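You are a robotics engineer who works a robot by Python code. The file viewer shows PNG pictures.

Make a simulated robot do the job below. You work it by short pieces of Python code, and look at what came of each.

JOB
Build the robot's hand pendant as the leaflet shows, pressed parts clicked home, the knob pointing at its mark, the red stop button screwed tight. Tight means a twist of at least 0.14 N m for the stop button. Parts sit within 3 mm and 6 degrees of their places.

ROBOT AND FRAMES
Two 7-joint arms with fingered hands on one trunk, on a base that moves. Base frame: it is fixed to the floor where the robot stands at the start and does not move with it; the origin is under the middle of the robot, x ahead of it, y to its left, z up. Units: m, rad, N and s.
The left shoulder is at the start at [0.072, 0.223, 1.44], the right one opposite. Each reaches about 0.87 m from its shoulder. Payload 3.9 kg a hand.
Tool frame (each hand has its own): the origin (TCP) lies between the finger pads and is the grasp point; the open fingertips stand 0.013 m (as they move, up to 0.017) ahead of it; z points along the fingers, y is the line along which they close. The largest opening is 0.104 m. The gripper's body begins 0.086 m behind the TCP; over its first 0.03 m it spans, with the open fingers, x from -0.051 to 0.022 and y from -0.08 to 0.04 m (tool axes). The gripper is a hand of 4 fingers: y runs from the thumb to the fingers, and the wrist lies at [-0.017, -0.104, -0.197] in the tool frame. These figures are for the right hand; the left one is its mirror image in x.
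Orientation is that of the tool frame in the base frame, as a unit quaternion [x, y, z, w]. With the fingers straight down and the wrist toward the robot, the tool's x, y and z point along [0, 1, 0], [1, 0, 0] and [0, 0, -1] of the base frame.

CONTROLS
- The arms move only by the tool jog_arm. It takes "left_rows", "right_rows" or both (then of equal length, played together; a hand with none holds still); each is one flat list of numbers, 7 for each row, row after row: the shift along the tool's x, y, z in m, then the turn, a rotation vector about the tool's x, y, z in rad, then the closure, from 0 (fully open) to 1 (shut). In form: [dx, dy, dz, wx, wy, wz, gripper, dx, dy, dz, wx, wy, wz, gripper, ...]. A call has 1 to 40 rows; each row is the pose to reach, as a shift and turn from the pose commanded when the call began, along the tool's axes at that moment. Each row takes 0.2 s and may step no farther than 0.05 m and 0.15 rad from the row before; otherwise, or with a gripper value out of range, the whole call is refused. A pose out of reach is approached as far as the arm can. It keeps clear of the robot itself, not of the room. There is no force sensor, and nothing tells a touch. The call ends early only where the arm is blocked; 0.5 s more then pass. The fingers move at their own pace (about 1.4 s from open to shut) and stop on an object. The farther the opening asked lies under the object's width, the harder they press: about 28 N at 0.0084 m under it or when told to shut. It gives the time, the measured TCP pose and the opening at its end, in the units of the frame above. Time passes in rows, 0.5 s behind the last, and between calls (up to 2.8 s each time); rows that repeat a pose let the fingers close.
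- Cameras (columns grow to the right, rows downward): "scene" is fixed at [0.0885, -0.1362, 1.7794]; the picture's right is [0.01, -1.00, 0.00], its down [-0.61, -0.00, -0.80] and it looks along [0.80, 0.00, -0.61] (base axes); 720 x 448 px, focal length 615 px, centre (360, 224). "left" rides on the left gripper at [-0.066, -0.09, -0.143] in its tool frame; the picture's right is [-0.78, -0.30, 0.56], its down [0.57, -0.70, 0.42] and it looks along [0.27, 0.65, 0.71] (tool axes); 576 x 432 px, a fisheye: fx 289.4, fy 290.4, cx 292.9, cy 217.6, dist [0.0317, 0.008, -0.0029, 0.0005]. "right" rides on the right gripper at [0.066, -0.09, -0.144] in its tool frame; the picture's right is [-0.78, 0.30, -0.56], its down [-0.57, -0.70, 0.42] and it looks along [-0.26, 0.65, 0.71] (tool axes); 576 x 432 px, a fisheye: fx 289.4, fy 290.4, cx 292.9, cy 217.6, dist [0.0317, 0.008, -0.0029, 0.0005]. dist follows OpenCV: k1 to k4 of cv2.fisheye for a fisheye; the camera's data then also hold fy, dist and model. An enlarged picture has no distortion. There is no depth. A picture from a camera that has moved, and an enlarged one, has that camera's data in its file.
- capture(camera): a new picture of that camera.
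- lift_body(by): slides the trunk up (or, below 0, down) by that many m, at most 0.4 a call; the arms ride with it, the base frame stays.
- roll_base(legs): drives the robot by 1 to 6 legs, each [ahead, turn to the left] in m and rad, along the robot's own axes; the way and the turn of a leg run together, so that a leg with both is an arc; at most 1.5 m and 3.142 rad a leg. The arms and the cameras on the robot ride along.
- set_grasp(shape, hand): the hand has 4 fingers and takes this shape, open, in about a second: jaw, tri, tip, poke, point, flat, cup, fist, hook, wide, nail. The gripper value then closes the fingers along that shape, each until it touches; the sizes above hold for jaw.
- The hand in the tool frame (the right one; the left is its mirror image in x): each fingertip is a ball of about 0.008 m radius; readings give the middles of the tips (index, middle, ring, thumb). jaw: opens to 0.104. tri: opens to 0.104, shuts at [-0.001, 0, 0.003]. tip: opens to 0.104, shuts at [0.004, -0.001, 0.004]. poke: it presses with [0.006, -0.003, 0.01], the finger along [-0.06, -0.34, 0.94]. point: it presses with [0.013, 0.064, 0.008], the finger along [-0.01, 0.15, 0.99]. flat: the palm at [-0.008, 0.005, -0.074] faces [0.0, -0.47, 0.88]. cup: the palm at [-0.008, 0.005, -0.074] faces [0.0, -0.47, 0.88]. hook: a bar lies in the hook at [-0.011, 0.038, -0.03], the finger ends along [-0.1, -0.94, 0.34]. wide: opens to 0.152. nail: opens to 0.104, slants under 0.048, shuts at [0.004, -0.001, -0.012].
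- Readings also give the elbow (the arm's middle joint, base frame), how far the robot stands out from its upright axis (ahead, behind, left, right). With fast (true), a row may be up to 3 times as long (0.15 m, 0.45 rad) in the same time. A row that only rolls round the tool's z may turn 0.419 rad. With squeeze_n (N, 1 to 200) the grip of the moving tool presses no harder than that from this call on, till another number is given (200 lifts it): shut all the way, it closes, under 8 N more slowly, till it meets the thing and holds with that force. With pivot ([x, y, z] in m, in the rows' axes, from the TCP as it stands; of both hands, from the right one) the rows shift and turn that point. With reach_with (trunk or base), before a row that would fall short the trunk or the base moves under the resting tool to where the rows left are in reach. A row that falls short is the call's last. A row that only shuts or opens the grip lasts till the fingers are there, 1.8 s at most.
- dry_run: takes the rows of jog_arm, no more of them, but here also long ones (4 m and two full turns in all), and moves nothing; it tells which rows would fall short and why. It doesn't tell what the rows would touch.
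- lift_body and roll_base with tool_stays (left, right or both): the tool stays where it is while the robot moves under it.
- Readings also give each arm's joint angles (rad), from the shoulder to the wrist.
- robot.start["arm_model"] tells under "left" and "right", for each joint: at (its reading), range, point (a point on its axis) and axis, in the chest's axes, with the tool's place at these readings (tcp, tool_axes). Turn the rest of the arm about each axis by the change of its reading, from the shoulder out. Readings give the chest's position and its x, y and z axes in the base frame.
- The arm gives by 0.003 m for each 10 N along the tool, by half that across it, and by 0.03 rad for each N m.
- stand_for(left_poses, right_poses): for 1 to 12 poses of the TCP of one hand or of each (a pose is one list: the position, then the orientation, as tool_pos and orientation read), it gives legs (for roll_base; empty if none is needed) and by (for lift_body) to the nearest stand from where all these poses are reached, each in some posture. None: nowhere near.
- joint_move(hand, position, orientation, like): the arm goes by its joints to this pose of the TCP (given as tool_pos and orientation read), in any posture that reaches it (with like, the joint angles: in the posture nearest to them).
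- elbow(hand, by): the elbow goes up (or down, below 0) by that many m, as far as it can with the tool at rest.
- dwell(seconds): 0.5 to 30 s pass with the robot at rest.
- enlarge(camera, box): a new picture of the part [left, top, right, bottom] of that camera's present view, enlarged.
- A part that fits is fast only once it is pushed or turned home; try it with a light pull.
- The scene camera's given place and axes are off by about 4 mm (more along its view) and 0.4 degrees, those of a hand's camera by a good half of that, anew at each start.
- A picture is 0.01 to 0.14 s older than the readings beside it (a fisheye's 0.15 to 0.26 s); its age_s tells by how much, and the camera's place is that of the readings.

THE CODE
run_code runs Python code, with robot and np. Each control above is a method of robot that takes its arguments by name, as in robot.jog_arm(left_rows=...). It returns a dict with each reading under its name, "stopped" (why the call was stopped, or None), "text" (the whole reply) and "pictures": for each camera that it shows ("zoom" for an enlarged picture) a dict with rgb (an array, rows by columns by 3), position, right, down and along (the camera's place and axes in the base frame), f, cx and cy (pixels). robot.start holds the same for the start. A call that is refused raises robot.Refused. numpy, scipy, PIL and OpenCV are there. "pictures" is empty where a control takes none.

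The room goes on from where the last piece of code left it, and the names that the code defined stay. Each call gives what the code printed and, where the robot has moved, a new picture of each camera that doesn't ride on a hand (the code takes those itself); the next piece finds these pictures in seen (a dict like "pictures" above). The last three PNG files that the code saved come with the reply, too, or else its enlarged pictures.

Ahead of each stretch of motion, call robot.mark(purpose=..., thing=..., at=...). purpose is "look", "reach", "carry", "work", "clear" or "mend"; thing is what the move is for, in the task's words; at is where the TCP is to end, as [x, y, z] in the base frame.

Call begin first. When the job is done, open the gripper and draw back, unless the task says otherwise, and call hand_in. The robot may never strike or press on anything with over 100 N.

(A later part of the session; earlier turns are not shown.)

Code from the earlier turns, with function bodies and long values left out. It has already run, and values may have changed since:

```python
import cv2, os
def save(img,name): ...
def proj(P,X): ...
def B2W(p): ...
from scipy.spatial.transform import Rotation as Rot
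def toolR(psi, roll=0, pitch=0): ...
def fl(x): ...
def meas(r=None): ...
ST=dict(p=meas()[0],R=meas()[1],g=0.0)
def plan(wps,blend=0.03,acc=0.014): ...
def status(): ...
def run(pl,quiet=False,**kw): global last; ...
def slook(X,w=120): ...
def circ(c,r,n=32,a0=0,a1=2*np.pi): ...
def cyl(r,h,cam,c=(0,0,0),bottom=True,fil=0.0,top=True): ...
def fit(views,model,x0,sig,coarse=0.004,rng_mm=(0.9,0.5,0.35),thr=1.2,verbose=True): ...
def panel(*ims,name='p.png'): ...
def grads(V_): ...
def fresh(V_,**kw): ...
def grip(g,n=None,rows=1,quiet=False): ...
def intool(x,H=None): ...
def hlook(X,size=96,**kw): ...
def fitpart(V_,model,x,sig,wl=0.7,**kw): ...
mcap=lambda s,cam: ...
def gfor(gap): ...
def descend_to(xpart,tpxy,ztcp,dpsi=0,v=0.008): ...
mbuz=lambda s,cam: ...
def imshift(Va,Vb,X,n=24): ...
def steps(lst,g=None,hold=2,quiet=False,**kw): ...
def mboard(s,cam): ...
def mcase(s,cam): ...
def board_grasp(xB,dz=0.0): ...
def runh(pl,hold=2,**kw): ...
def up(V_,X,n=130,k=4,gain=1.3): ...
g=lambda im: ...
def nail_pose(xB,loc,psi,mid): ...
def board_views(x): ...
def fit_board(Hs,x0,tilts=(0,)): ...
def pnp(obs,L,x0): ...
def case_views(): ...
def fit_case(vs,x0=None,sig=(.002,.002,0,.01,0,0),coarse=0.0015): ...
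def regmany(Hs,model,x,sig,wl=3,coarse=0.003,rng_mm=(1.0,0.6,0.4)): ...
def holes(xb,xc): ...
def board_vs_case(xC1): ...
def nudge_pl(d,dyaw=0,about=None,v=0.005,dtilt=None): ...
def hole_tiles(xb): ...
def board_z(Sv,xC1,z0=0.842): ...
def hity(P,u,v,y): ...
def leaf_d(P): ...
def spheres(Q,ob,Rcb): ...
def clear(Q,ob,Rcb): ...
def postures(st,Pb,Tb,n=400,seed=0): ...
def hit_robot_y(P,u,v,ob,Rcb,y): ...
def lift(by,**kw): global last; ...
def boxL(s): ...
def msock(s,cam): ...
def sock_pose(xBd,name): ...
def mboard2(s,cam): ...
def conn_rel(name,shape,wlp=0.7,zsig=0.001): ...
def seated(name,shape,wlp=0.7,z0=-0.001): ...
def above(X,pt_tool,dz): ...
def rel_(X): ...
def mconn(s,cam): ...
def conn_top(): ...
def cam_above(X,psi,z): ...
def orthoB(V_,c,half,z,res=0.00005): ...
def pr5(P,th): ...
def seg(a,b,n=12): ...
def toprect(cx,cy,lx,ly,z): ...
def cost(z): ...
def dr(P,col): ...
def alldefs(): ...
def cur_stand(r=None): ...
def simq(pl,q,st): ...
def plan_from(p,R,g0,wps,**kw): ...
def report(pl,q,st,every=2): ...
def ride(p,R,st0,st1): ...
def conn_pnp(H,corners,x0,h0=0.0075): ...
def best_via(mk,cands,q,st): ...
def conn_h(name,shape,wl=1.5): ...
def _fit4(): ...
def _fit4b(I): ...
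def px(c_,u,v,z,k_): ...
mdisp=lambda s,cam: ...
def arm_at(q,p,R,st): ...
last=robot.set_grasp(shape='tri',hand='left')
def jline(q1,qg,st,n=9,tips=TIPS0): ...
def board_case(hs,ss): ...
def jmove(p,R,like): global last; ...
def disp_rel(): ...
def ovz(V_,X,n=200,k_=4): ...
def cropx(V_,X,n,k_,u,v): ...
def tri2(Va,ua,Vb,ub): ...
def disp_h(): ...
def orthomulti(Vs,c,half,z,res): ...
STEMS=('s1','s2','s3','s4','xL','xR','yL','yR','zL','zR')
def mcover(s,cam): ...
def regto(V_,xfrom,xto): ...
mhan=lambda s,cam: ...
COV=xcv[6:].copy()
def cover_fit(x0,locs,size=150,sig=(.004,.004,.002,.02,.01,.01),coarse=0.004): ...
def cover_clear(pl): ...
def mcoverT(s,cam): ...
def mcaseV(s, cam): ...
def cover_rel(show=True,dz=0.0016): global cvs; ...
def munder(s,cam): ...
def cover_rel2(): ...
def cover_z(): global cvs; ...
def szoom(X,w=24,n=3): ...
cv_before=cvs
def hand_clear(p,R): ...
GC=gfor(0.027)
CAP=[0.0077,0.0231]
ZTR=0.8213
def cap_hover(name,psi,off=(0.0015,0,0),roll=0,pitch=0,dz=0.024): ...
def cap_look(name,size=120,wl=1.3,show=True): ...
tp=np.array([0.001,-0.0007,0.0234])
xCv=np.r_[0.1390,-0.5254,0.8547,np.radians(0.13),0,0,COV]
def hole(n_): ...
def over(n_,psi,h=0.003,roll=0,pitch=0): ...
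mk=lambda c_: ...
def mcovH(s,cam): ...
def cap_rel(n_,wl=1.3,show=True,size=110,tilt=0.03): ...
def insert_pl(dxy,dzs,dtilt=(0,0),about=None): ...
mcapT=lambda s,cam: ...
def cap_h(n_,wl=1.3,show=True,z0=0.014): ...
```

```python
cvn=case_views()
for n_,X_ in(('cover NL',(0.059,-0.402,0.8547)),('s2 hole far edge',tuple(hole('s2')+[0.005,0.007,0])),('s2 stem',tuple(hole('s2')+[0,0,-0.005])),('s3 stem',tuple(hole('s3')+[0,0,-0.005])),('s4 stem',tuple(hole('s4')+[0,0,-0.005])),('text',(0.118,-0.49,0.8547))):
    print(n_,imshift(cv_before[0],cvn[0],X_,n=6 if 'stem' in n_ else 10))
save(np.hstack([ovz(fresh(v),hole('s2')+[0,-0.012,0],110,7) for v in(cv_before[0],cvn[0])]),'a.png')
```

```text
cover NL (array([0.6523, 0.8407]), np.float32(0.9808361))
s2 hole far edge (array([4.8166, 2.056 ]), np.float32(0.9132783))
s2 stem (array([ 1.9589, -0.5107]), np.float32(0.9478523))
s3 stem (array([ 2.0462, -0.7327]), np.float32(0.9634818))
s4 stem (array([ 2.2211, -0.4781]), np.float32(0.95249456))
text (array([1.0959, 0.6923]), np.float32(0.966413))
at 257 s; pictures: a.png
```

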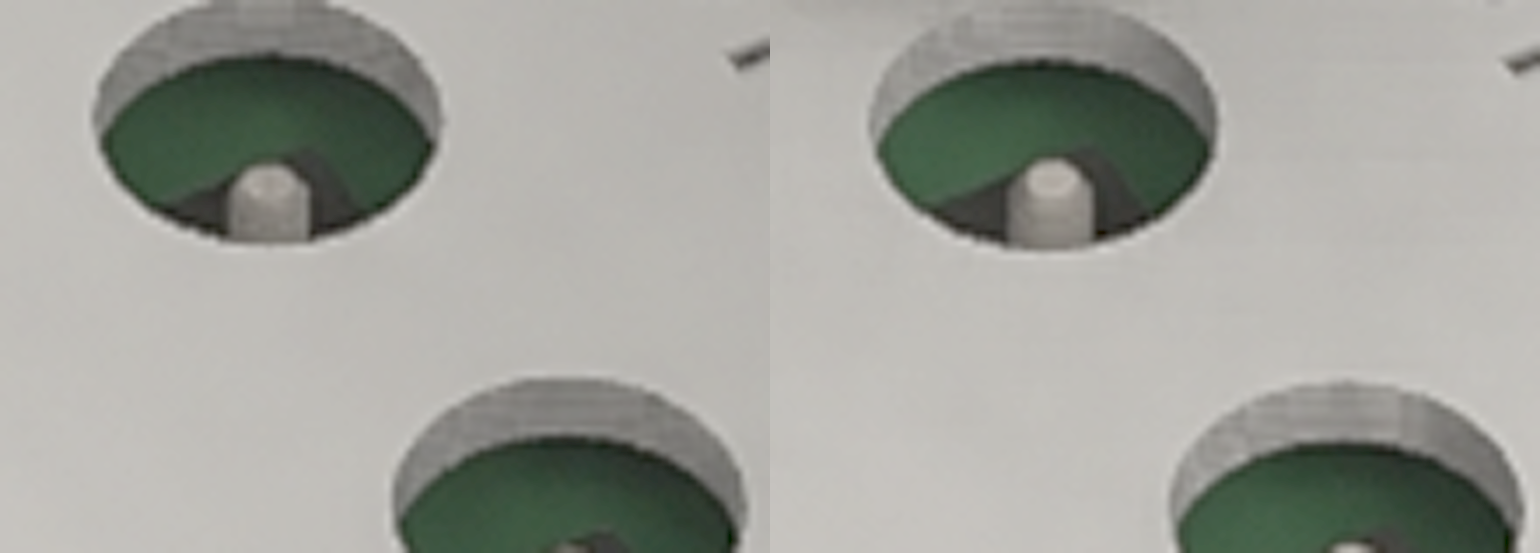

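```python
def release_cap(dz=0.0,what='cap'):
    robot.mark(purpose='clear',thing=what,at=fl(B2W(ST['p']+[0,0,0.03])))
    p0=ST['p']+[0,0,dz/1000]; run([(p0,ST['R'],1),(p0,ST['R'],gfor(0.021))],quiet=True)
def goto_cap(name,psi,what,vias,off=(0.003,0.001,0),go=True,**kw):
    ph,Rh=cap_hover(name,psi,off,**kw); q=np.array(last['left_joint angles']); st=cur_stand()
    pl=plan([(ST['p']+[0,0.002,0.028],ST['R'],gfor(0.022),0.025)]+[(v[:3],toolR(v[3]),GC,0.045) for v in vias]+[(ph+[0,-0.004,0.012],Rh,GC,0.04),(ph,Rh,GC,0.02)])
    report(pl,q,st,0)
    if go:
        robot.mark(purpose='reach',thing=what,at=fl(B2W(ph-[0,0,0.024]))); runh(pl)
    return pl
release_cap(-1.3,'yellow cap')
pl=goto_cap('blk2',12,'black cap',[(0.21,-0.19,0.90,-5)])
xk,Hk_=cap_look('blk2',wl=2.5)
```

```text
rows 16 min leaf 0.093 wall 0.016 margin 0.26 maxerr 0.0000 maxdq 0.13 end [-0.03  1.05 -0.62  1.11  0.65 -0.21  0.78]
t 262.3 stop None | meas [389.5 -25.4 868.5] [12.1 -0.2  0.1] | cmd [389.  -26.2 867.8] [12.  0.  0.] | gap 0.0262 | elbow [ 0.017 -0.112  1.279] chest z 1.438 
  q [-0.035, 1.051, -0.609, 1.122, 0.649, -0.215, 0.771] tips [[-8.4, 20.2, 3.6], [11.1, 21.2, 4.2], [30.4, -6.8, -53.7], [0.3, -21.0, 3.4]]
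fit [390.05 -23.79 821.3 ] deg [0. 0. 0.] shape [ 7.7  23.14] ['39/50 0.11mm']
fit [389.65 -24.22 822.2 ] deg [0. 0. 0.] shape [ 7.7  23.14] ['39/50 0.09mm']
in tool [ 1.5  0.9 28.7]
at 262 s; pictures: scene, p.png
```

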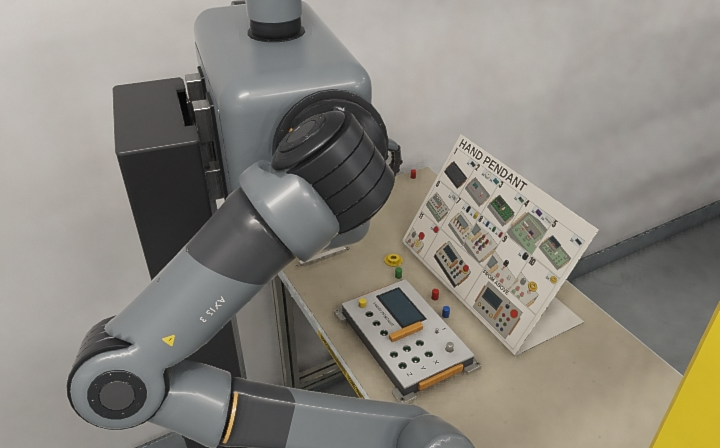

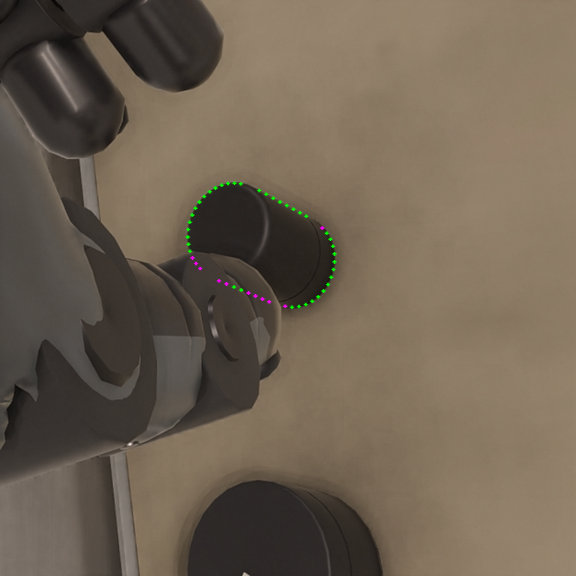

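```python
def take_cap(xk,wl=1.3):
    global tp
    runh(descend_to(xk,(0.0013,0.0),ZTR+0.0225,v=0.008),hold=0,quiet=True)
    grip(1.0,7)
    H2=hlook(xk[:3]+[0,0,0.012],100); p,R=meas(); x0=np.r_[p+R@np.array([0.001,-0.0005,0]),0,0,0,CAP]; x0[2]=ZTR
    x2=fitpart(H2,mcap,x0,[.003,.003,0,0,.05,.05],wl=wl,coarse=0.002,rng_mm=(1.2,0.8,0.4)); t_=intool(x2)[0]; print('closed',(t_*1000).round(1))
    tp=np.r_[0.5*(t_[:2]+[0.001,-0.0006]),t_[2]]; return H2
def carry_cap(n_,psi,what,vias,up_=(-0.004,-0.008,0.045),go=True):
    pt,Rt=over(n_,psi,0.0035); q=np.array(last['left_joint angles']); st=cur_stand()
    pl=plan([(ST['p']+up_,ST['R'],1,0.025)]+[(v[:3],toolR(v[3]),1,0.045) for v in vias]+[(pt+[0.001,0.002,0.024],Rt,1,0.04),(pt,Rt,1,0.012)])
    report(pl,q,st,0)
    if go:
        robot.mark(purpose='carry',thing=what,at=fl(B2W(pt-[0,0,0.013]))); runh(pl,hold=2,squeeze_n=12)
    return pl
H2=take_cap(xk,2.5)
print(last['left_finger_gap'])
if 0.005<last['left_finger_gap']<0.012:
    carry_cap('s2',-25,'black cap',[(0.21,-0.2,0.905,-5)])
    ra,rb=cap_rel('s2',wl=2.5)
save(g(H2['rgb']),'a.png')
```

```text
t 264.7 stop None | meas [391.3 -25.2 843.6] [12.  -0.1 -0.2] | cmd [389.9 -25.9 843.1] [12.  0.  0.] | gap 0.0066 | elbow [ 0.032 -0.124  1.267] chest z 1.438 
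  q [0.033, 0.988, -0.674, 0.993, 0.688, -0.161, 0.723] tips [[-6.8, 8.3, 4.1], [11.9, 12.5, 4.2], [29.1, -7.1, -55.8], [0.6, -14.8, 3.0]]
fit [389.5  -23.61 821.3 ] deg [ 0.   -1.12  0.54] shape [ 7.7 23.1] ['29/50 0.09mm']
closed [ 2.  -1.5 22.3]
0.0066
rows 18 min leaf 0.089 wall 0.018 margin 0.30 maxerr 0.0000 maxdq 0.14 end [-0.83  0.45 -0.66  1.96 -0.62 -0.47  0.71]
t 268.9 stop None | meas [  96.7 -457.7  879.3] [-24.9   0.    0. ] | cmd [  96.  -458.7  878.9] [-25.   0.   0.] | gap 0.0061 | elbow [-0.234 -0.227  1.253] chest z 1.4379 
  q [-0.836, 0.45, -0.665, 1.965, -0.628, -0.463, 0.714] tips [[-6.6, 7.3, 3.6], [11.9, 12.5, 4.2], [29.7, -3.5, -63.8], [-0.1, -12.7, 2.6]]
fit [ 138.29 -527.8   854.21] deg [0.27 0.06 0.22] shape [159.8  249.7   23.9   54.8   60.11 112.15   8.55   8.     3.99] ['31/340 0.07mm', '59/340 0.16mm']
fit [ 139.22 -525.86  854.7 ] deg [0.24 0.   0.  ] shape [159.8  249.7   23.9   54.8   60.11 112.15   8.55   8.     3.99] ['159/340 0.17mm']
fit [  96.69 -454.8   857.26] deg [ 0.   -1.22  0.82] shape [ 7.7 23.1] ['19/50 0.08mm']
fit [  96.9  -454.68  857.26] deg [ 0.   -1.22  0.82] shape [ 7.7 23.1] ['25/50 0.18mm']
rel hand [1.84 1.5  2.56] tilt [-1.2  0.8] scene [2.06 1.62 2.56] stereo [1.9  1.51 2.65] base 0.73
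at 269 s; pictures: scene, p.png, a.png
```

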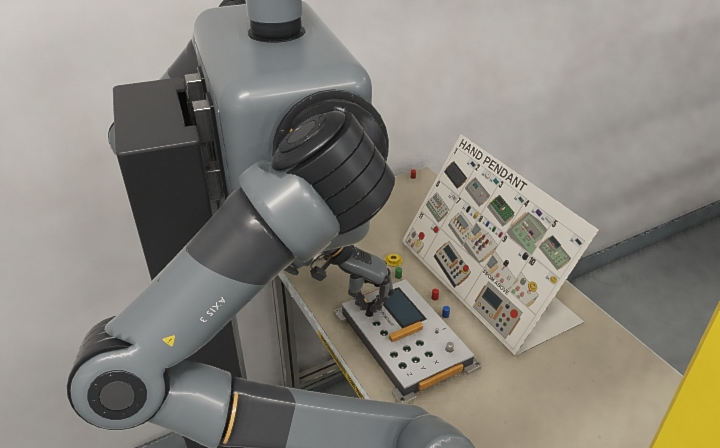

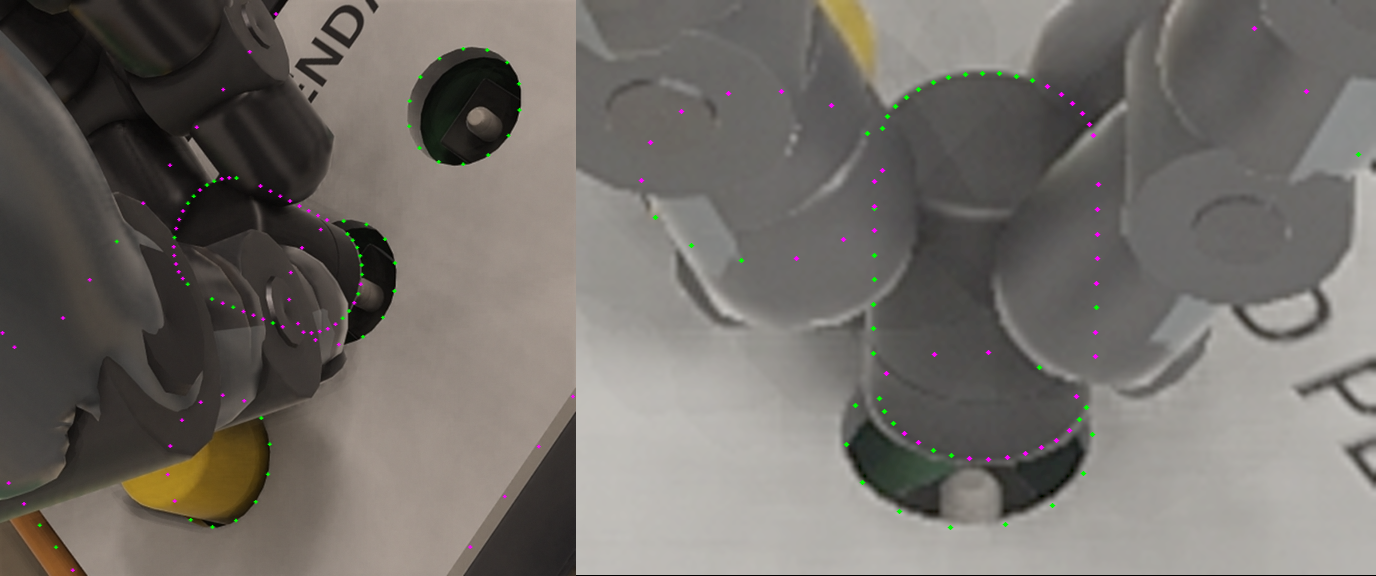

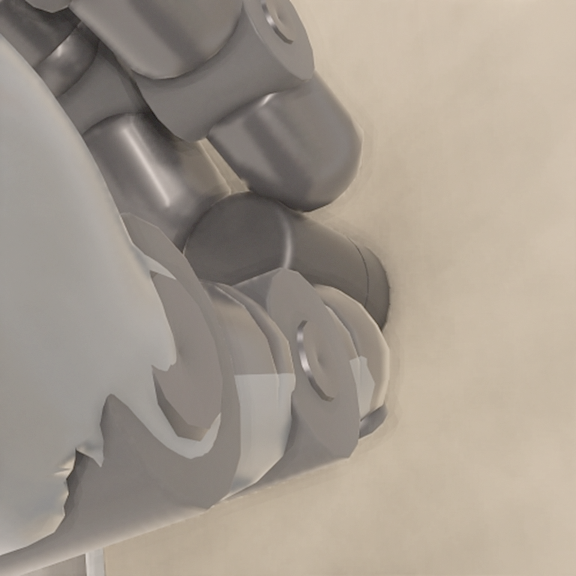

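```python
def seat_cap(n_,dxy,h,what,wl=1.3,dtilt=(0,0)):
    robot.mark(purpose='work',thing=what,at=fl(B2W(ST['p']-[0,0,(h+9.2)/1000])))
    z1=-(h+9.2); dzs=[-0.25*h,-0.6*h,-h-1,-h-3.5,-h-6.5,z1,z1-2.2,z1-4.2]
    runh(insert_pl(dxy,dzs,dtilt),hold=1)
    print('deflection %.1f mm'%((meas()[0][2]-ST['p'][2])*1000)); return cap_h(n_,wl)
_=seat_cap('s2',(-1.7,-1.4),2.6,'black cap',2.5)
```

```text
t 270.8 stop None | meas [  95.4 -460.4  866.4] [-25.   -0.   -0.2] | cmd [  94.3 -460.1  862.9] [-25.   0.   0.] | gap 0.0062 | elbow [-0.235 -0.237  1.246] chest z 1.4387 
  q [-0.826, 0.412, -0.654, 1.906, -0.656, -0.428, 0.719] tips [[-7.0, 7.4, 2.3], [12.3, 11.5, 2.6], [29.7, -3.5, -63.8], [-0.1, -12.7, 2.6]]
deflection 3.5 mm
fit [ 139.23 -526.    854.7 ] deg [0.26 0.   0.  ] shape [159.8  249.7   23.9   54.8   60.11 112.15   8.55   8.     3.99] ['145/340 0.16mm']
s2 top over cover 13.55 [ 0.33 -0.18] 13
at 271 s; pictures: scene, p.png
```

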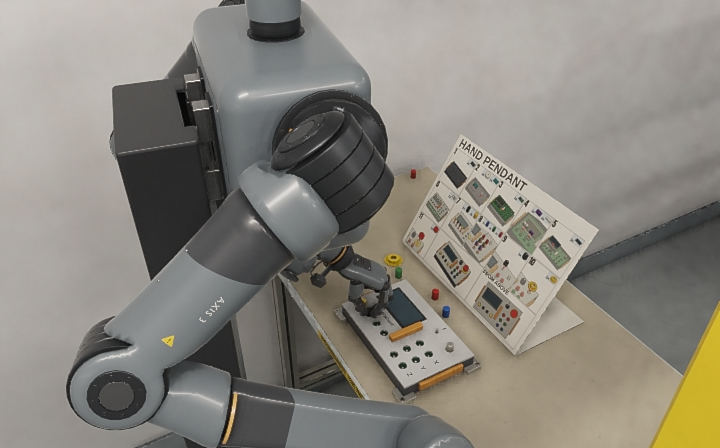

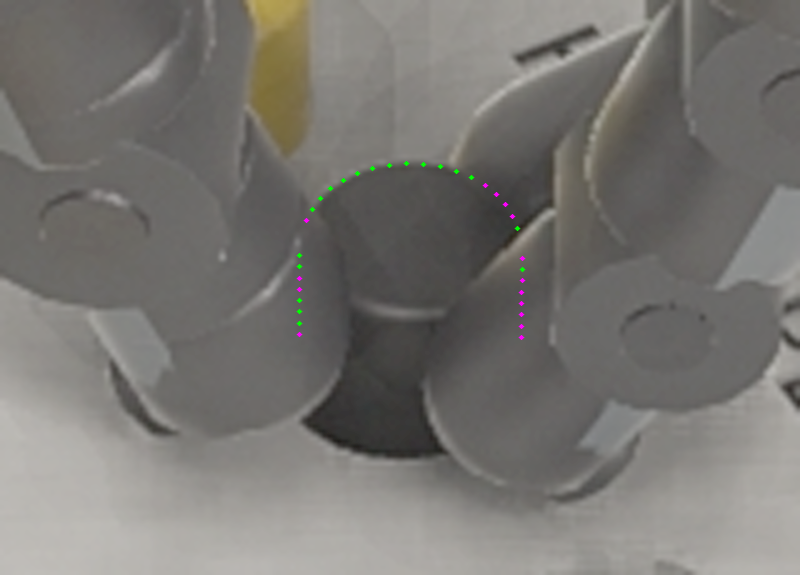

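```python
def pull_cap(n_,wl=1.3):
    d=(meas()[0][2]-ST['p'][2])*1000
    steps([[0,0,d],[0,0,d+3.2]],hold=1,quiet=True)
    print('pull: deflection %.1f mm'%((meas()[0][2]-ST['p'][2])*1000)); return cap_h(n_,wl,z0=0.015)
_=pull_cap('s2',2.5)
pl=goto_cap('blk1',12,'black cap',[],go=False)
q1=np.array(last['left_joint angles'])
for psi in(8,15,22,30):
    for vias in([],[(0.16,-0.2,0.90,10)],[(0.2,-0.15,0.90,20)]):
        print(psi,vias,end=' '); goto_cap('blk1',psi,'',vias,go=False)
```

```text
pull: deflection -0.2 mm
fit [ 139.25 -525.93  854.7 ] deg [0.26 0.   0.  ] shape [159.8  249.7   23.9   54.8   60.11 112.15   8.55   8.     3.99] ['155/340 0.17mm']
s2 top over cover 14.57 [-0.11  0.06] 17
rows 15 min leaf 0.175 wall 0.009 margin 0.09 maxerr 0.0000 maxdq 0.08 end [-0.94  0.78 -0.03  1.49 -0.08  0.06  1.05]
8 [] rows 15 min leaf 0.175 wall 0.002 margin 0.10 maxerr 0.0000 maxdq 0.08 end [-0.93  0.82 -0.05  1.46 -0.08  0.11  1.03]
8 [(0.16, -0.2, 0.9, 10)] rows 15 min leaf 0.137 wall 0.001 margin 0.16 maxerr 0.0000 maxdq 0.10 end [-0.94  0.82 -0.06  1.48 -0.01  0.1   0.96]
8 [(0.2, -0.15, 0.9, 20)] rows 15 min leaf 0.119 wall 0.000 margin 0.18 maxerr 0.0000 maxdq 0.15 end [-0.94  0.83 -0.07  1.49  0.06  0.09  0.9 ]
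15 [] rows 15 min leaf 0.175 wall 0.010 margin 0.09 maxerr 0.0000 maxdq 0.08 end [-0.94  0.75 -0.02  1.5  -0.09  0.01  1.06]
15 [(0.16, -0.2, 0.9, 10)] rows 15 min leaf 0.137 wall 0.010 margin 0.16 maxerr 0.0000 maxdq 0.09 end [-0.94  0.75 -0.02  1.52 -0.01  0.    0.99]
15 [(0.2, -0.15, 0.9, 20)] rows 15 min leaf 0.119 wall 0.010 margin 0.18 maxerr 0.0000 maxdq 0.12 end [-0.94  0.75 -0.02  1.53  0.04 -0.01  0.94]
22 [] rows 15 min leaf 0.175 wall 0.007 margin 0.09 maxerr 0.0000 maxdq 0.09 end [-0.94  0.69  0.02  1.54 -0.09 -0.09  1.1 ]
22 [(0.16, -0.2, 0.9, 10)] rows 15 min leaf 0.137 wall 0.007 margin 0.17 maxerr 0.0000 maxdq 0.09 end [-0.94  0.68  0.03  1.56 -0.03 -0.1   1.03]
22 [(0.2, -0.15, 0.9, 20)] rows 15 min leaf 0.119 wall 0.007 margin 0.19 maxerr 0.0000 maxdq 0.10 end [-0.94  0.67  0.03  1.56  0.01 -0.11  0.98]
30 [] rows 15 min leaf 0.175 wall 0.004 margin 0.09 maxerr 0.0000 maxdq 0.09 end [-0.93  0.61  0.06  1.58 -0.1  -0.2   1.13]
30 [(0.16, -0.2, 0.9, 10)] rows 15 min leaf 0.137 wall 0.004 margin 0.18 maxerr 0.0000 maxdq 0.09 end [-0.92  0.59  0.07  1.59 -0.06 -0.21  1.07]
30 [(0.2, -0.15, 0.9, 20)] rows 15 min leaf 0.118 wall 0.004 margin 0.20 maxerr 0.0000 maxdq 0.09 end [-0.92  0.58  0.08  1.6  -0.03 -0.22  1.04]
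at 272 s; pictures: scene, p.png
```

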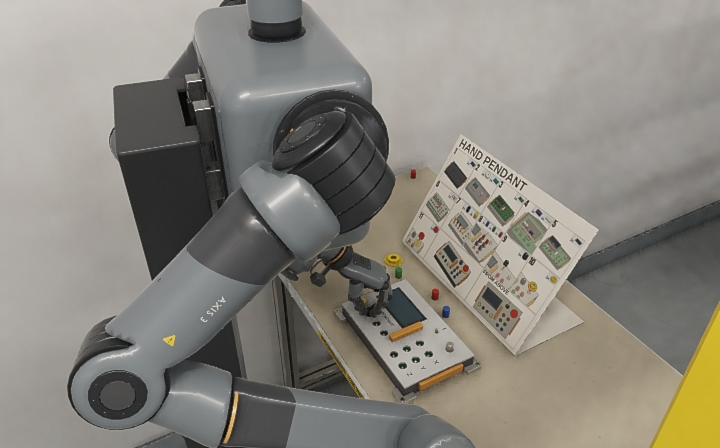

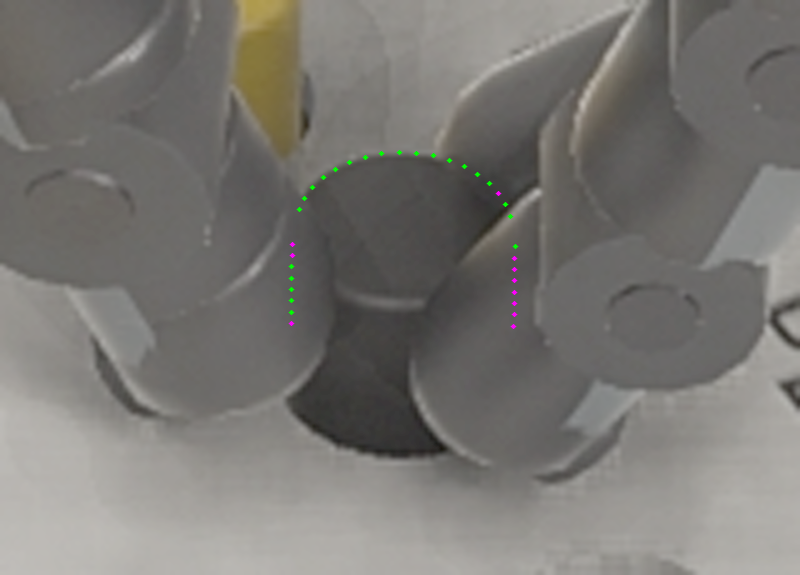

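```python
cvn=case_views()
def board_rise():
    cvn=case_views(); out=[]
    for n_ in STEMS:
        if n_ in DONE: continue
        i=0 if n_[0]=='s' else 1
        s_,q_=imshift(cv_before[i],cvn[i],tuple(hole(n_)+[0,0,-0.005]),n=6); h_,q2=imshift(cv_before[i],cvn[i],tuple(hole(n_)+[0,0,0]),n=30)
        if q_>0.85 and q2>0.8: out.append((n_,round((h_[1]-s_[1])/1.97,2)))
    print('stems rose (mm)',out)
DONE=['s1','s2']; board_rise()
release_cap(-1.6,'black cap')
pl=goto_cap('blk1',17,'black cap',[(0.14,-0.2,0.90,5)],off=(0.003,0.001,0))
xk,Hk_=cap_look('blk1',wl=2.5)
```

```text
stems rose (mm) [('s3', np.float64(0.47)), ('s4', np.float64(0.43)), ('xL', np.float64(0.41)), ('xR', np.float64(0.31)), ('yL', np.float64(0.53)), ('yR', np.float64(0.41)), ('zL', np.float64(0.52)), ('zR', np.float64(0.54))]
rows 14 min leaf 0.153 wall 0.009 margin 0.15 maxerr 0.0000 maxdq 0.10 end [-0.94  0.73 -0.01  1.52 -0.04 -0.02  1.02]
t 276.4 stop None | meas [ 99.9 -14.  867.3] [17.2 -0.1  0. ] | cmd [100.2 -14.7 867.8] [17.  0.  0.] | gap 0.0256 | elbow [-0.219 -0.147  1.312] chest z 1.44 
  q [-0.937, 0.735, -0.005, 1.527, 0.007, -0.028, 0.981] tips [[-9.2, 20.5, 3.1], [10.8, 21.4, 4.3], [30.2, -7.9, -53.6], [-0.1, -21.9, 3.3]]
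fit [ 99.98 -13.05 821.3 ] deg [0. 0. 0.] shape [ 7.73 23.15] ['38/50 0.10mm']
fit [ 99.68 -13.45 822.07] deg [0. 0. 0.] shape [ 7.73 23.15] ['40/50 0.09mm']
in tool [ 1.   0.4 27.5]
at 276 s; pictures: scene, p.png
```

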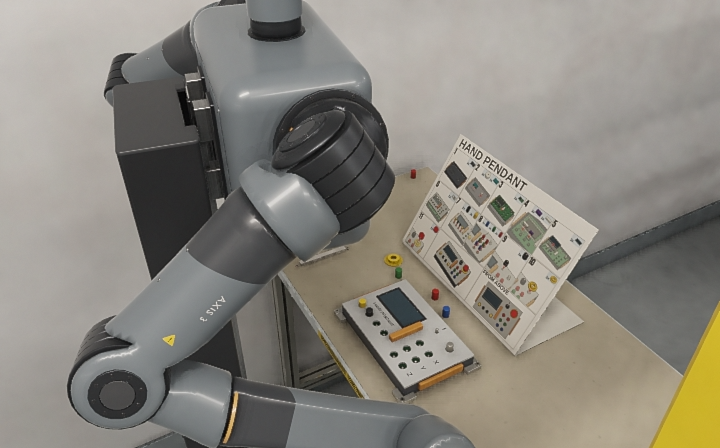

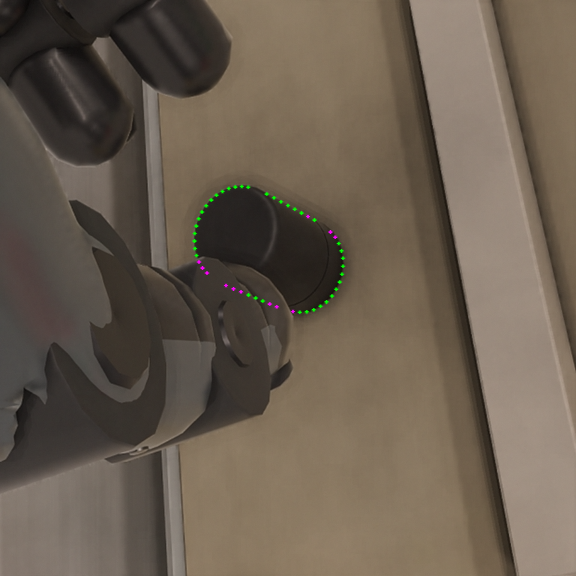

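```python
OFF=np.array([-0.0007,-0.0012,-0.0014])
H2=take_cap(xk,2.5)
if 0.005<last['left_finger_gap']<0.012:
    carry_cap('s3',-18,'black cap',[(0.125,-0.22,0.91,0)],up_=(0.002,-0.012,0.048))
    ra,rb=cap_rel('s3',wl=2.5)
```

```text
t 278.8 stop None | meas [ 99.6 -13.5 843.1] [17.2  0.   0. ] | cmd [100.7 -14.9 844.3] [17.  0.  0.] | gap 0.0078 | elbow [-0.208 -0.155  1.294] chest z 1.44 
  q [-0.866, 0.695, -0.031, 1.433, 0.003, 0.0, 0.946] tips [[-7.2, 9.4, 4.1], [11.5, 12.6, 4.0], [30.2, -7.9, -53.6], [0.1, -14.3, 2.9]]
fit [ 99.27 -12.31 821.3 ] deg [ 0.    1.36 -0.93] shape [ 7.7 23.1] ['25/50 0.09mm']
closed [ 1.2  0.1 21.8]
rows 17 min leaf 0.168 wall 0.012 margin 0.10 maxerr 0.0000 maxdq 0.10 end [-0.9   0.22 -0.65  1.9  -0.78 -0.48  0.72]
t 282.7 stop None | meas [  94.2 -487.5  878.1] [-17.6  -0.2   0. ] | cmd [  94.1 -488.2  878.6] [-18.   0.   0.] | gap 0.0058 | elbow [-0.258 -0.286  1.247] chest z 1.4396 
  q [-0.887, 0.244, -0.66, 1.902, -0.791, -0.487, 0.768] tips [[-7.0, 7.5, 4.1], [11.5, 12.6, 4.0], [30.0, -5.4, -64.2], [0.5, -12.0, 3.5]]
fit [ 139.36 -527.19  853.98] deg [ 0.19 -0.    0.07] shape [159.8  249.7   23.9   54.8   60.11 112.15   8.55   8.     3.99] ['32/340 0.13mm', '66/340 0.11mm']
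fit [ 139.26 -525.86  854.7 ] deg [0.29 0.   0.  ] shape [159.8  249.7   23.9   54.8   60.11 112.15   8.55   8.     3.99] ['178/340 0.15mm']
fit [  92.22 -486.96  856.96] deg [0.   1.88 1.3 ] shape [ 7.7 23.1] ['17/50 0.09mm']
fit [  92.62 -488.44  856.96] deg [0.   1.88 1.3 ] shape [ 7.7 23.1] ['23/50 0.20mm']
rel hand [-2.69 -1.06  2.26] tilt [1.9 1.3] scene [-2.29 -2.54  2.26] stereo [-1.1  -0.51 -0.23] base 0.62
at 283 s; pictures: scene, p.png
```

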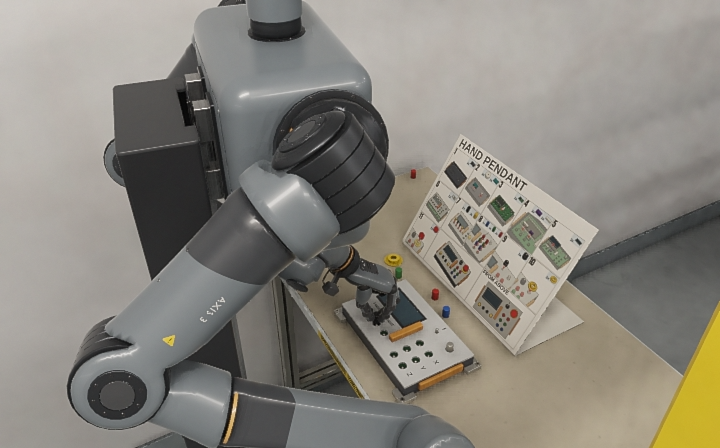

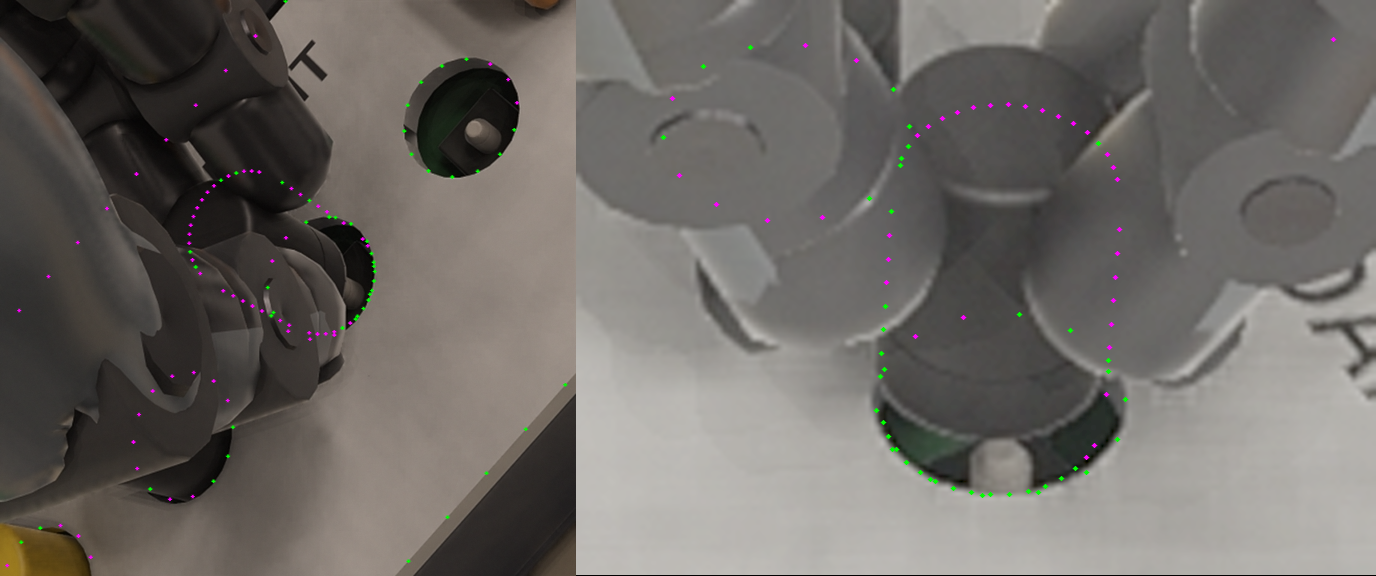

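```python
def cap_rel(n_,wl=1.3,show=True,size=110,tilt=0.02):
    xt=hole(n_); p,R=meas(); x0=np.r_[p+R@tp,0,0,0,CAP]
    Hs=[hlook(x0[:3]+[0,0,0.006],size),hlook(x0[:3]+R@np.array([-0.04,-0.01,0.0]),150)]
    Hr,T=regmany(Hs,mcover,xCv,(.003,.003,.0007,.004,.002,.002),wl=2.5,coarse=0.004,rng_mm=(1.0,0.6,0.4,0.3))
    S=regmany([slook(xt)],mcover,xCv,(.001,.001,0,.002,0,0),wl=2.5,coarse=0.001)[0][0]
    H=Hr[0]; x0=T(x0); x0[3:6]=0
    # blank the hole's own outline, so that the fit cannot lock on it
    def blank(V_):
        Q=fresh(V_,wl=wl); gx,gy=grads(Q); m=np.ones(gx.shape[:2],np.float32)
        u=proj(Q,circ(xt,COV[6],80)[0]); k_=Q['f']/((xt-Q['position'])@Q['along'])/1000
        cv2.polylines(m,[np.round(u).astype(np.int32)],True,0,max(3,int(0.9*k_))); Q['gx']=gx*m[...,None]; Q['gy']=gy*m[...,None]; return Q
    Qh,Qs=blank(H),blank(S)
    b=fit([Qs],mcap,x0,[.003,.003,0,0,tilt,tilt,0,0],coarse=0.003,rng_mm=(0.8,0.5,0.4))
    a=fit([Qh],mcap,b,[.003,.003,0,0,0.005,0.005,0,0],coarse=0.002,rng_mm=(0.8,0.5,0.4))
    da=a[:3]-H['position']; db=b[:3]-S['position']; da/=da[2]; db/=db[2]
    t=-((a-b)[:3]@(da-db))/((da-db)@(da-db))
    print('prior',((x0[:3]-xt)*1000).round(2),'hand',((a[:3]-xt)*1000).round(2),'scene',((b[:3]-xt)*1000).round(2),'tilt',np.degrees(b[4:6]).round(1),'stereo',(((a[:3]+b[:3]+t*(da+db))/2-xt)*1000).round(2),'base',round(np.linalg.norm(da-db),2))
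    if show: panel(ovz(Qh,x0[:3]+[0,0,0.006],300,2),ovz(Qs,x0[:3]+[0,0,0.008],130,5))
    return (a[:3]-xt)*1000,(b[:3]-xt)*1000
ra,rb=cap_rel('s3',wl=2.5)
```

```text
fit [ 139.36 -527.2   854.  ] deg [ 0.19 -0.    0.05] shape [159.8  249.7   23.9   54.8   60.11 112.15   8.55   8.     3.99] ['31/340 0.12mm', '66/340 0.11mm']
fit [ 139.26 -525.86  854.7 ] deg [0.29 0.   0.  ] shape [159.8  249.7   23.9   54.8   60.11 112.15   8.55   8.     3.99] ['179/340 0.15mm']
fit [  95.52 -484.44  856.96] deg [ 0.   -1.2   0.46] shape [ 7.7 23.1] ['39/50 0.17mm']
fit [  95.46 -483.89  856.96] deg [ 0.   -1.09  0.5 ] shape [ 7.7 23.1] ['25/50 0.11mm']
prior [-0.95  1.35  2.26] hand [0.55 2.01 2.26] scene [0.61 1.46 2.26] tilt [-1.2  0.5] stereo [1.1  2.22 1.35] base 0.61
at 283 s; pictures: p.png
```

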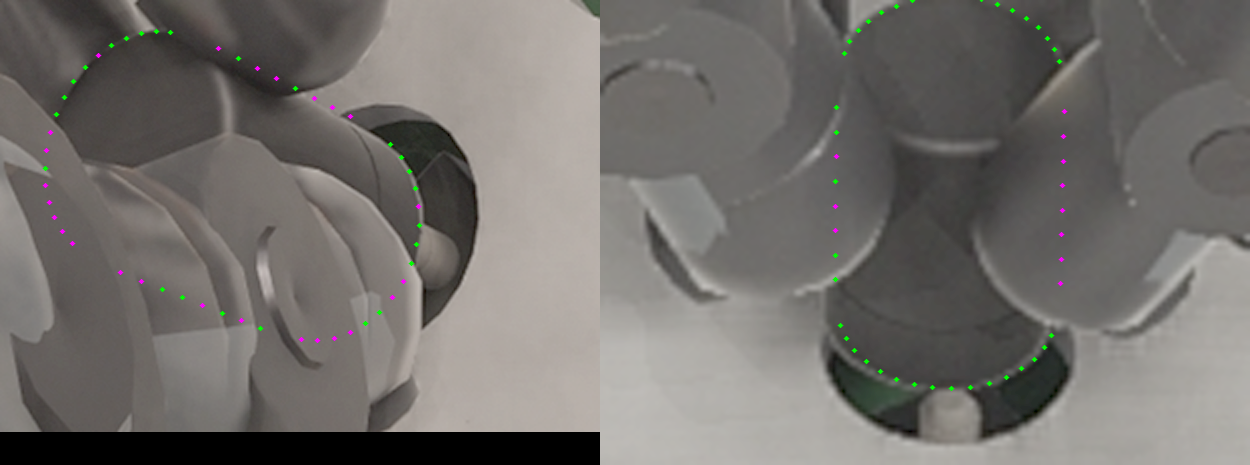

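```python
_=seat_cap('s3',(-0.6,-1.8),2.2,'black cap',2.5)
DONE=['s1','s2','s3']
_=pull_cap('s3',2.5); board_rise()
```

```text
t 284.7 stop None | meas [  94.2 -492.1  867.4] [-17.6  -0.1  -0.1] | cmd [  93.5 -490.   863. ] [-18.   0.   0.] | gap 0.0064 | elbow [-0.255 -0.292  1.241] chest z 1.4399 
  q [-0.874, 0.213, -0.648, 1.85, -0.819, -0.456, 0.784] tips [[-6.6, 7.6, 2.3], [11.7, 12.0, 3.6], [30.0, -5.4, -64.2], [0.5, -12.0, 3.5]]
deflection 4.4 mm
fit [ 139.26 -525.89  854.7 ] deg [0.28 0.   0.  ] shape [159.8  249.7   23.9   54.8   60.11 112.15   8.55   8.     3.99] ['171/340 0.13mm']
s3 top over cover 14.23 [ 0.5  -0.28] 16
pull: deflection -0.2 mm
fit [ 139.27 -525.9   854.7 ] deg [0.27 0.   0.  ] shape [159.8  249.7   23.9   54.8   60.11 112.15   8.55   8.     3.99] ['173/340 0.12mm']
s3 top over cover 17.53 [ 0.44 -0.25] 18
stems rose (mm) [('s4', np.float64(-0.26)), ('xL', np.float64(0.03)), ('xR', np.float64(-0.13)), ('yL', np.float64(-0.07)), ('yR', np.float64(-0.12)), ('zL', np.float64(-0.27)), ('zR', np.float64(-0.24))]
at 285 s; pictures: scene, p.png
```

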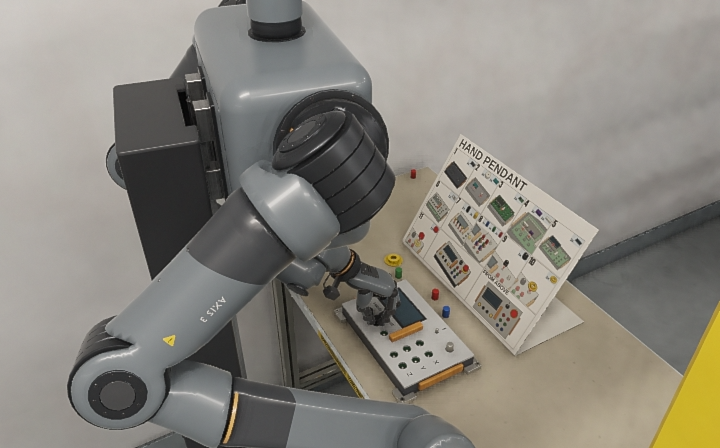

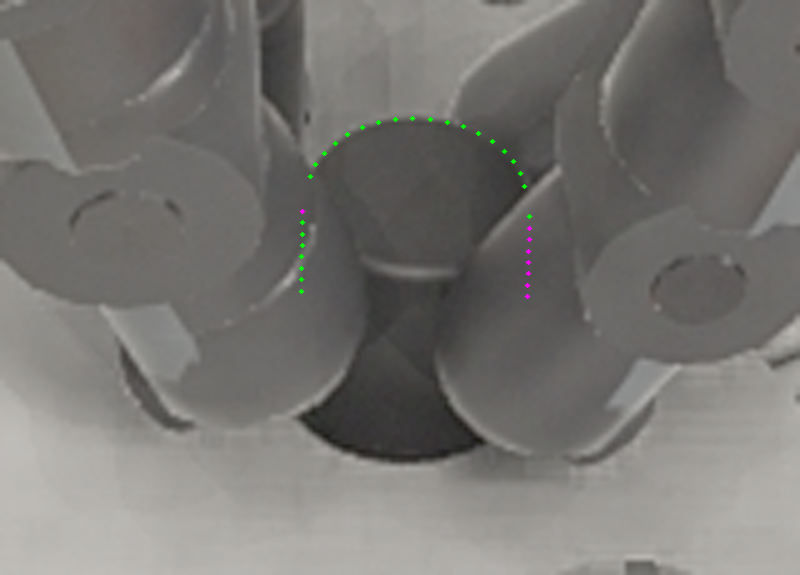

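```python
status()
robot.mark(purpose='work',thing='black cap',at=fl(B2W(ST['p']-[0,0,0.004])))
runh(insert_pl((-0.6,1.3),(-0.5,-2.5,-5,-7.5,-9.5)),hold=1)
print('deflection %.1f mm'%((meas()[0][2]-ST['p'][2])*1000)); _=cap_h('s3',2.5)
```

```text
t 285.4 stop None | meas [  95.5 -490.   870.4] [-17.6  -0.2   0. ] | cmd [  93.5 -490.   870.6] [-18.   0.   0.] | gap 0.0057 | elbow [-0.251 -0.29   1.243] chest z 1.4399 
  q [-0.88, 0.222, -0.653, 1.868, -0.808, -0.468, 0.777] tips [[-6.7, 8.0, 3.0], [10.7, 12.8, 4.3], [30.0, -5.4, -64.2], [0.5, -12.0, 3.5]]
t 286.7 stop None | meas [  94.3 -489.2  867.6] [-17.6  -0.2  -0.1] | cmd [  92.9 -488.7  861.1] [-18.   0.   0.] | gap 0.0064 | elbow [-0.25  -0.286  1.241] chest z 1.4406 
  q [-0.866, 0.232, -0.651, 1.847, -0.822, -0.457, 0.81] tips [[-6.5, 8.2, 3.3], [11.0, 11.8, 4.1], [30.0, -5.4, -64.2], [0.5, -12.0, 3.5]]
deflection 6.5 mm
fit [ 139.24 -525.7   854.7 ] deg [0.28 0.   0.  ] shape [159.8  249.7   23.9   54.8   60.11 112.15   8.55   8.     3.99] ['169/340 0.12mm']
s3 top over cover 14.85 [-0.22  0.15] 18
at 287 s; pictures: scene, p.png
```

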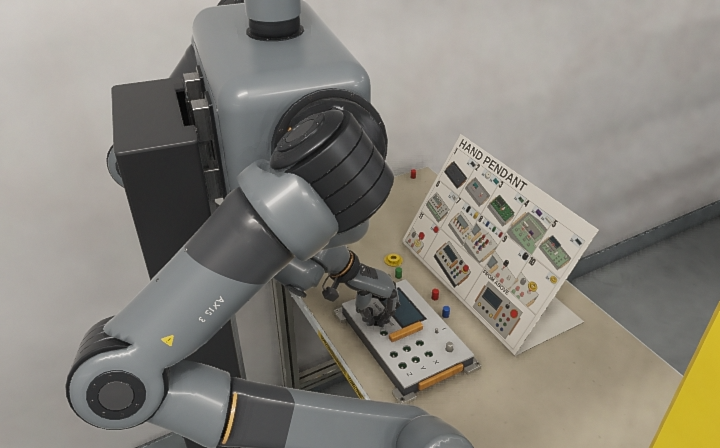

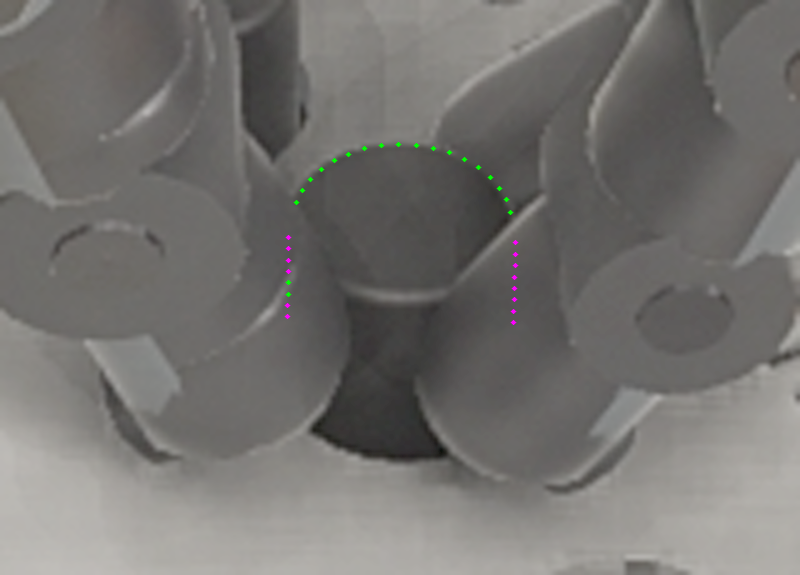

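```python
robot.mark(purpose='mend',thing='black cap',at=fl(B2W(ST['p']+[0,0,0.008])))
p0=ST['p'].copy(); R0_=ST['R']; go=gfor(0.016)
run([(p0+[0.0004,0,0.0065],R0_,1),(p0+[0.0004,0,0.0065],R0_,go),(p0+[0.0004,0,0.0102],R0_,go),(p0+[0.0004,0,0.0102],R0_,1)])
_=cap_h('s3',2.5,show=False)
robot.mark(purpose='work',thing='black cap',at=fl(B2W(ST['p']-[0,0,0.002])))
steps([[0,0,-2],[0,0,-4.5],[0,0,-7]],hold=1)
print('deflection %.1f mm'%((meas()[0][2]-ST['p'][2])*1000)); _=cap_h('s3',2.5)
```

```text
t 289.0 stop None | meas [  93.1 -488.9  871.6] [-17.6  -0.2   0. ] | cmd [  93.3 -488.7  871.3] [-18.   0.   0.] | gap 0.0043 | elbow [-0.254 -0.285  1.245] chest z 1.44 
  q [-0.873, 0.241, -0.656, 1.869, -0.813, -0.473, 0.799] tips [[-8.4, 9.1, 3.4], [10.9, 11.0, 3.5], [30.5, -7.6, -56.1], [0.5, -13.5, 2.5]]
fit [ 139.26 -525.69  854.7 ] deg [0.27 0.   0.  ] shape [159.8  249.7   23.9   54.8   60.11 112.15   8.55   8.     3.99] ['172/340 0.14mm']
s3 top over cover 15.54 [ 0.27 -0.15] 9
t 289.9 stop None | meas [  94.1 -489.2  868.5] [-17.9  -0.3  -0.3] | cmd [  93.3 -488.7  864.3] [-18.   0.   0.] | gap 0.0047 | elbow [-0.252 -0.286  1.243] chest z 1.4416 
  q [-0.871, 0.23, -0.651, 1.854, -0.826, -0.457, 0.806] tips [[-8.4, 9.1, 3.4], [10.9, 11.0, 3.5], [29.7, -5.6, -64.0], [0.7, -12.2, 3.5]]
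deflection 4.2 mm
fit [ 139.23 -525.77  854.7 ] deg [0.29 0.   0.  ] shape [159.8  249.7   23.9   54.8   60.11 112.15   8.55   8.     3.99] ['168/340 0.12mm']
s3 top over cover 13.13 [-0.2   0.13] 15
at 290 s; pictures: scene, p.png
```

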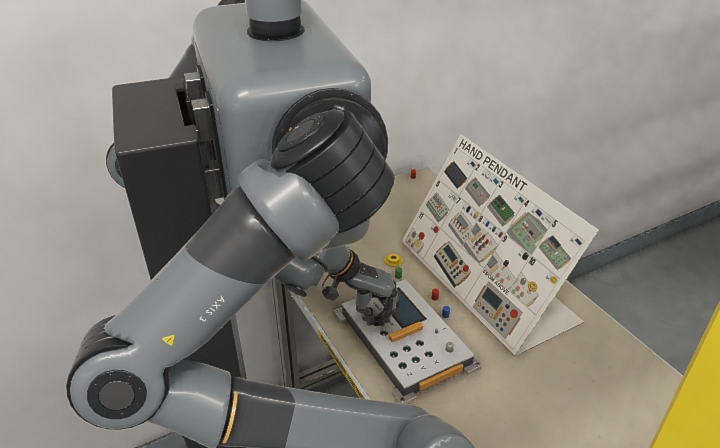

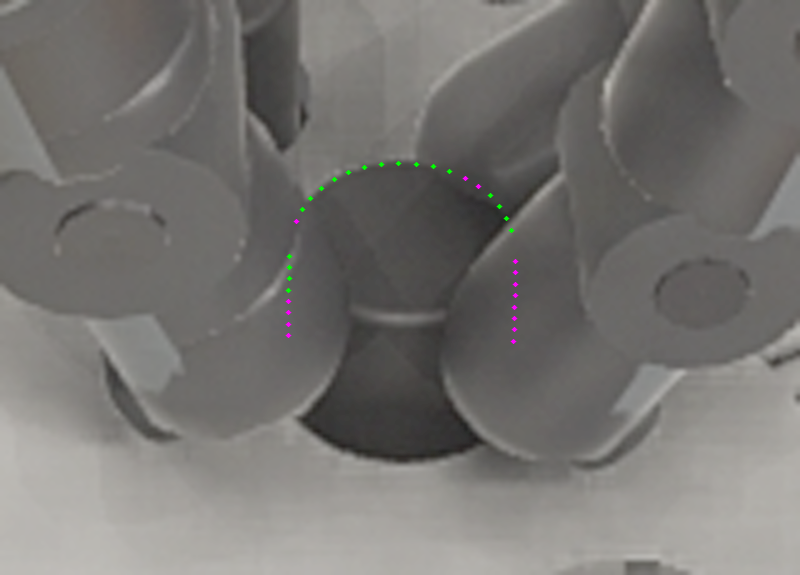

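```python
_=pull_cap('s3',2.5); board_rise()
```

```text
pull: deflection 1.1 mm
fit [ 139.25 -525.66  854.7 ] deg [0.28 0.   0.  ] shape [159.8  249.7   23.9   54.8   60.11 112.15   8.55   8.     3.99] ['176/340 0.14mm']
s3 top over cover 17.13 [-0.06  0.04] 14
stems rose (mm) [('s4', np.float64(-0.07)), ('xL', np.float64(0.21)), ('xR', np.float64(0.07)), ('yL', np.float64(0.16)), ('yR', np.float64(0.07)), ('zL', np.float64(-0.07)), ('zR', np.float64(0.04))]
at 291 s; pictures: scene, p.png
```

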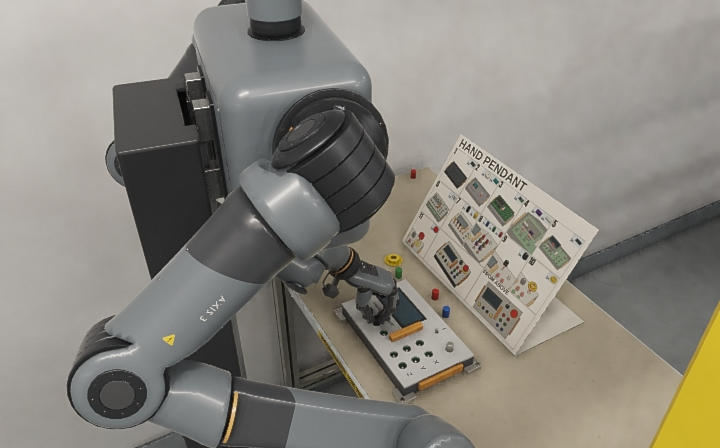

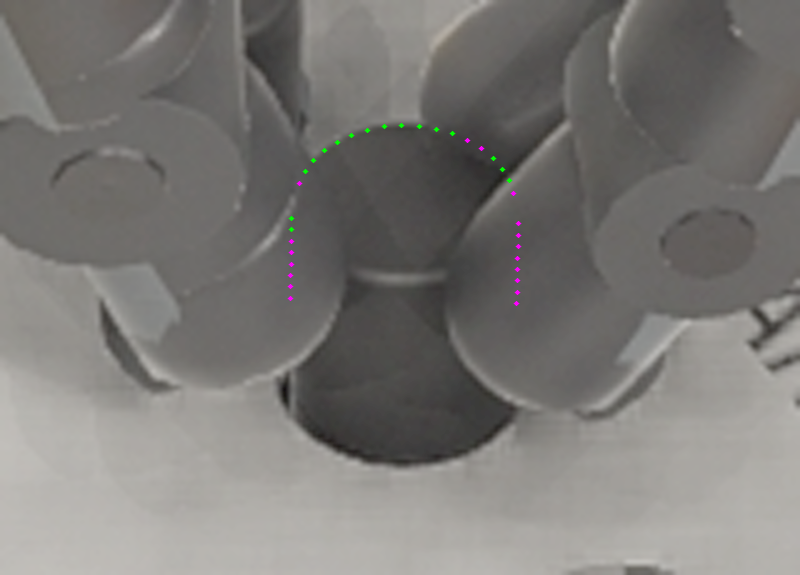

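```python
status()
steps([[0,0,-3],[0,0,-6],[0,0,-8.5],[0,0,-10.5]],hold=2,squeeze_n=20)
print('deflection %.1f mm'%((meas()[0][2]-ST['p'][2])*1000)); im1=cap_h('s3',2.5)
```

```text
t 291.5 stop None | meas [  93.5 -488.4  872.8] [-17.7  -0.1   0. ] | cmd [  93.3 -488.7  871.7] [-18.   0.   0.] | gap 0.0056 | elbow [-0.252 -0.285  1.245] chest z 1.4415 
  q [-0.874, 0.243, -0.658, 1.876, -0.81, -0.476, 0.794] tips [[-8.4, 9.1, 3.4], [10.9, 11.0, 3.5], [30.3, -4.0, -64.1], [0.1, -13.6, 3.6]]
t 292.8 stop None | meas [  95.4 -490.4  867.9] [-17.7  -0.2  -0.4] | cmd [  93.3 -488.7  861.2] [-18.   0.   0.] | gap 0.0046 | elbow [-0.253 -0.291  1.245] chest z 1.4408 
  q [-0.871, 0.227, -0.649, 1.85, -0.826, -0.456, 0.803] tips [[-7.5, 8.6, 4.1], [10.9, 11.0, 3.5], [30.3, -4.0, -64.1], [0.0, -12.0, 3.1]]
deflection 6.7 mm
fit [ 139.25 -525.8   854.7 ] deg [0.28 0.   0.  ] shape [159.8  249.7   23.9   54.8   60.11 112.15   8.55   8.     3.99] ['168/340 0.12mm']
s3 top over cover 13.32 [ 0.18 -0.1 ] 14
at 293 s; pictures: scene, p.png
```

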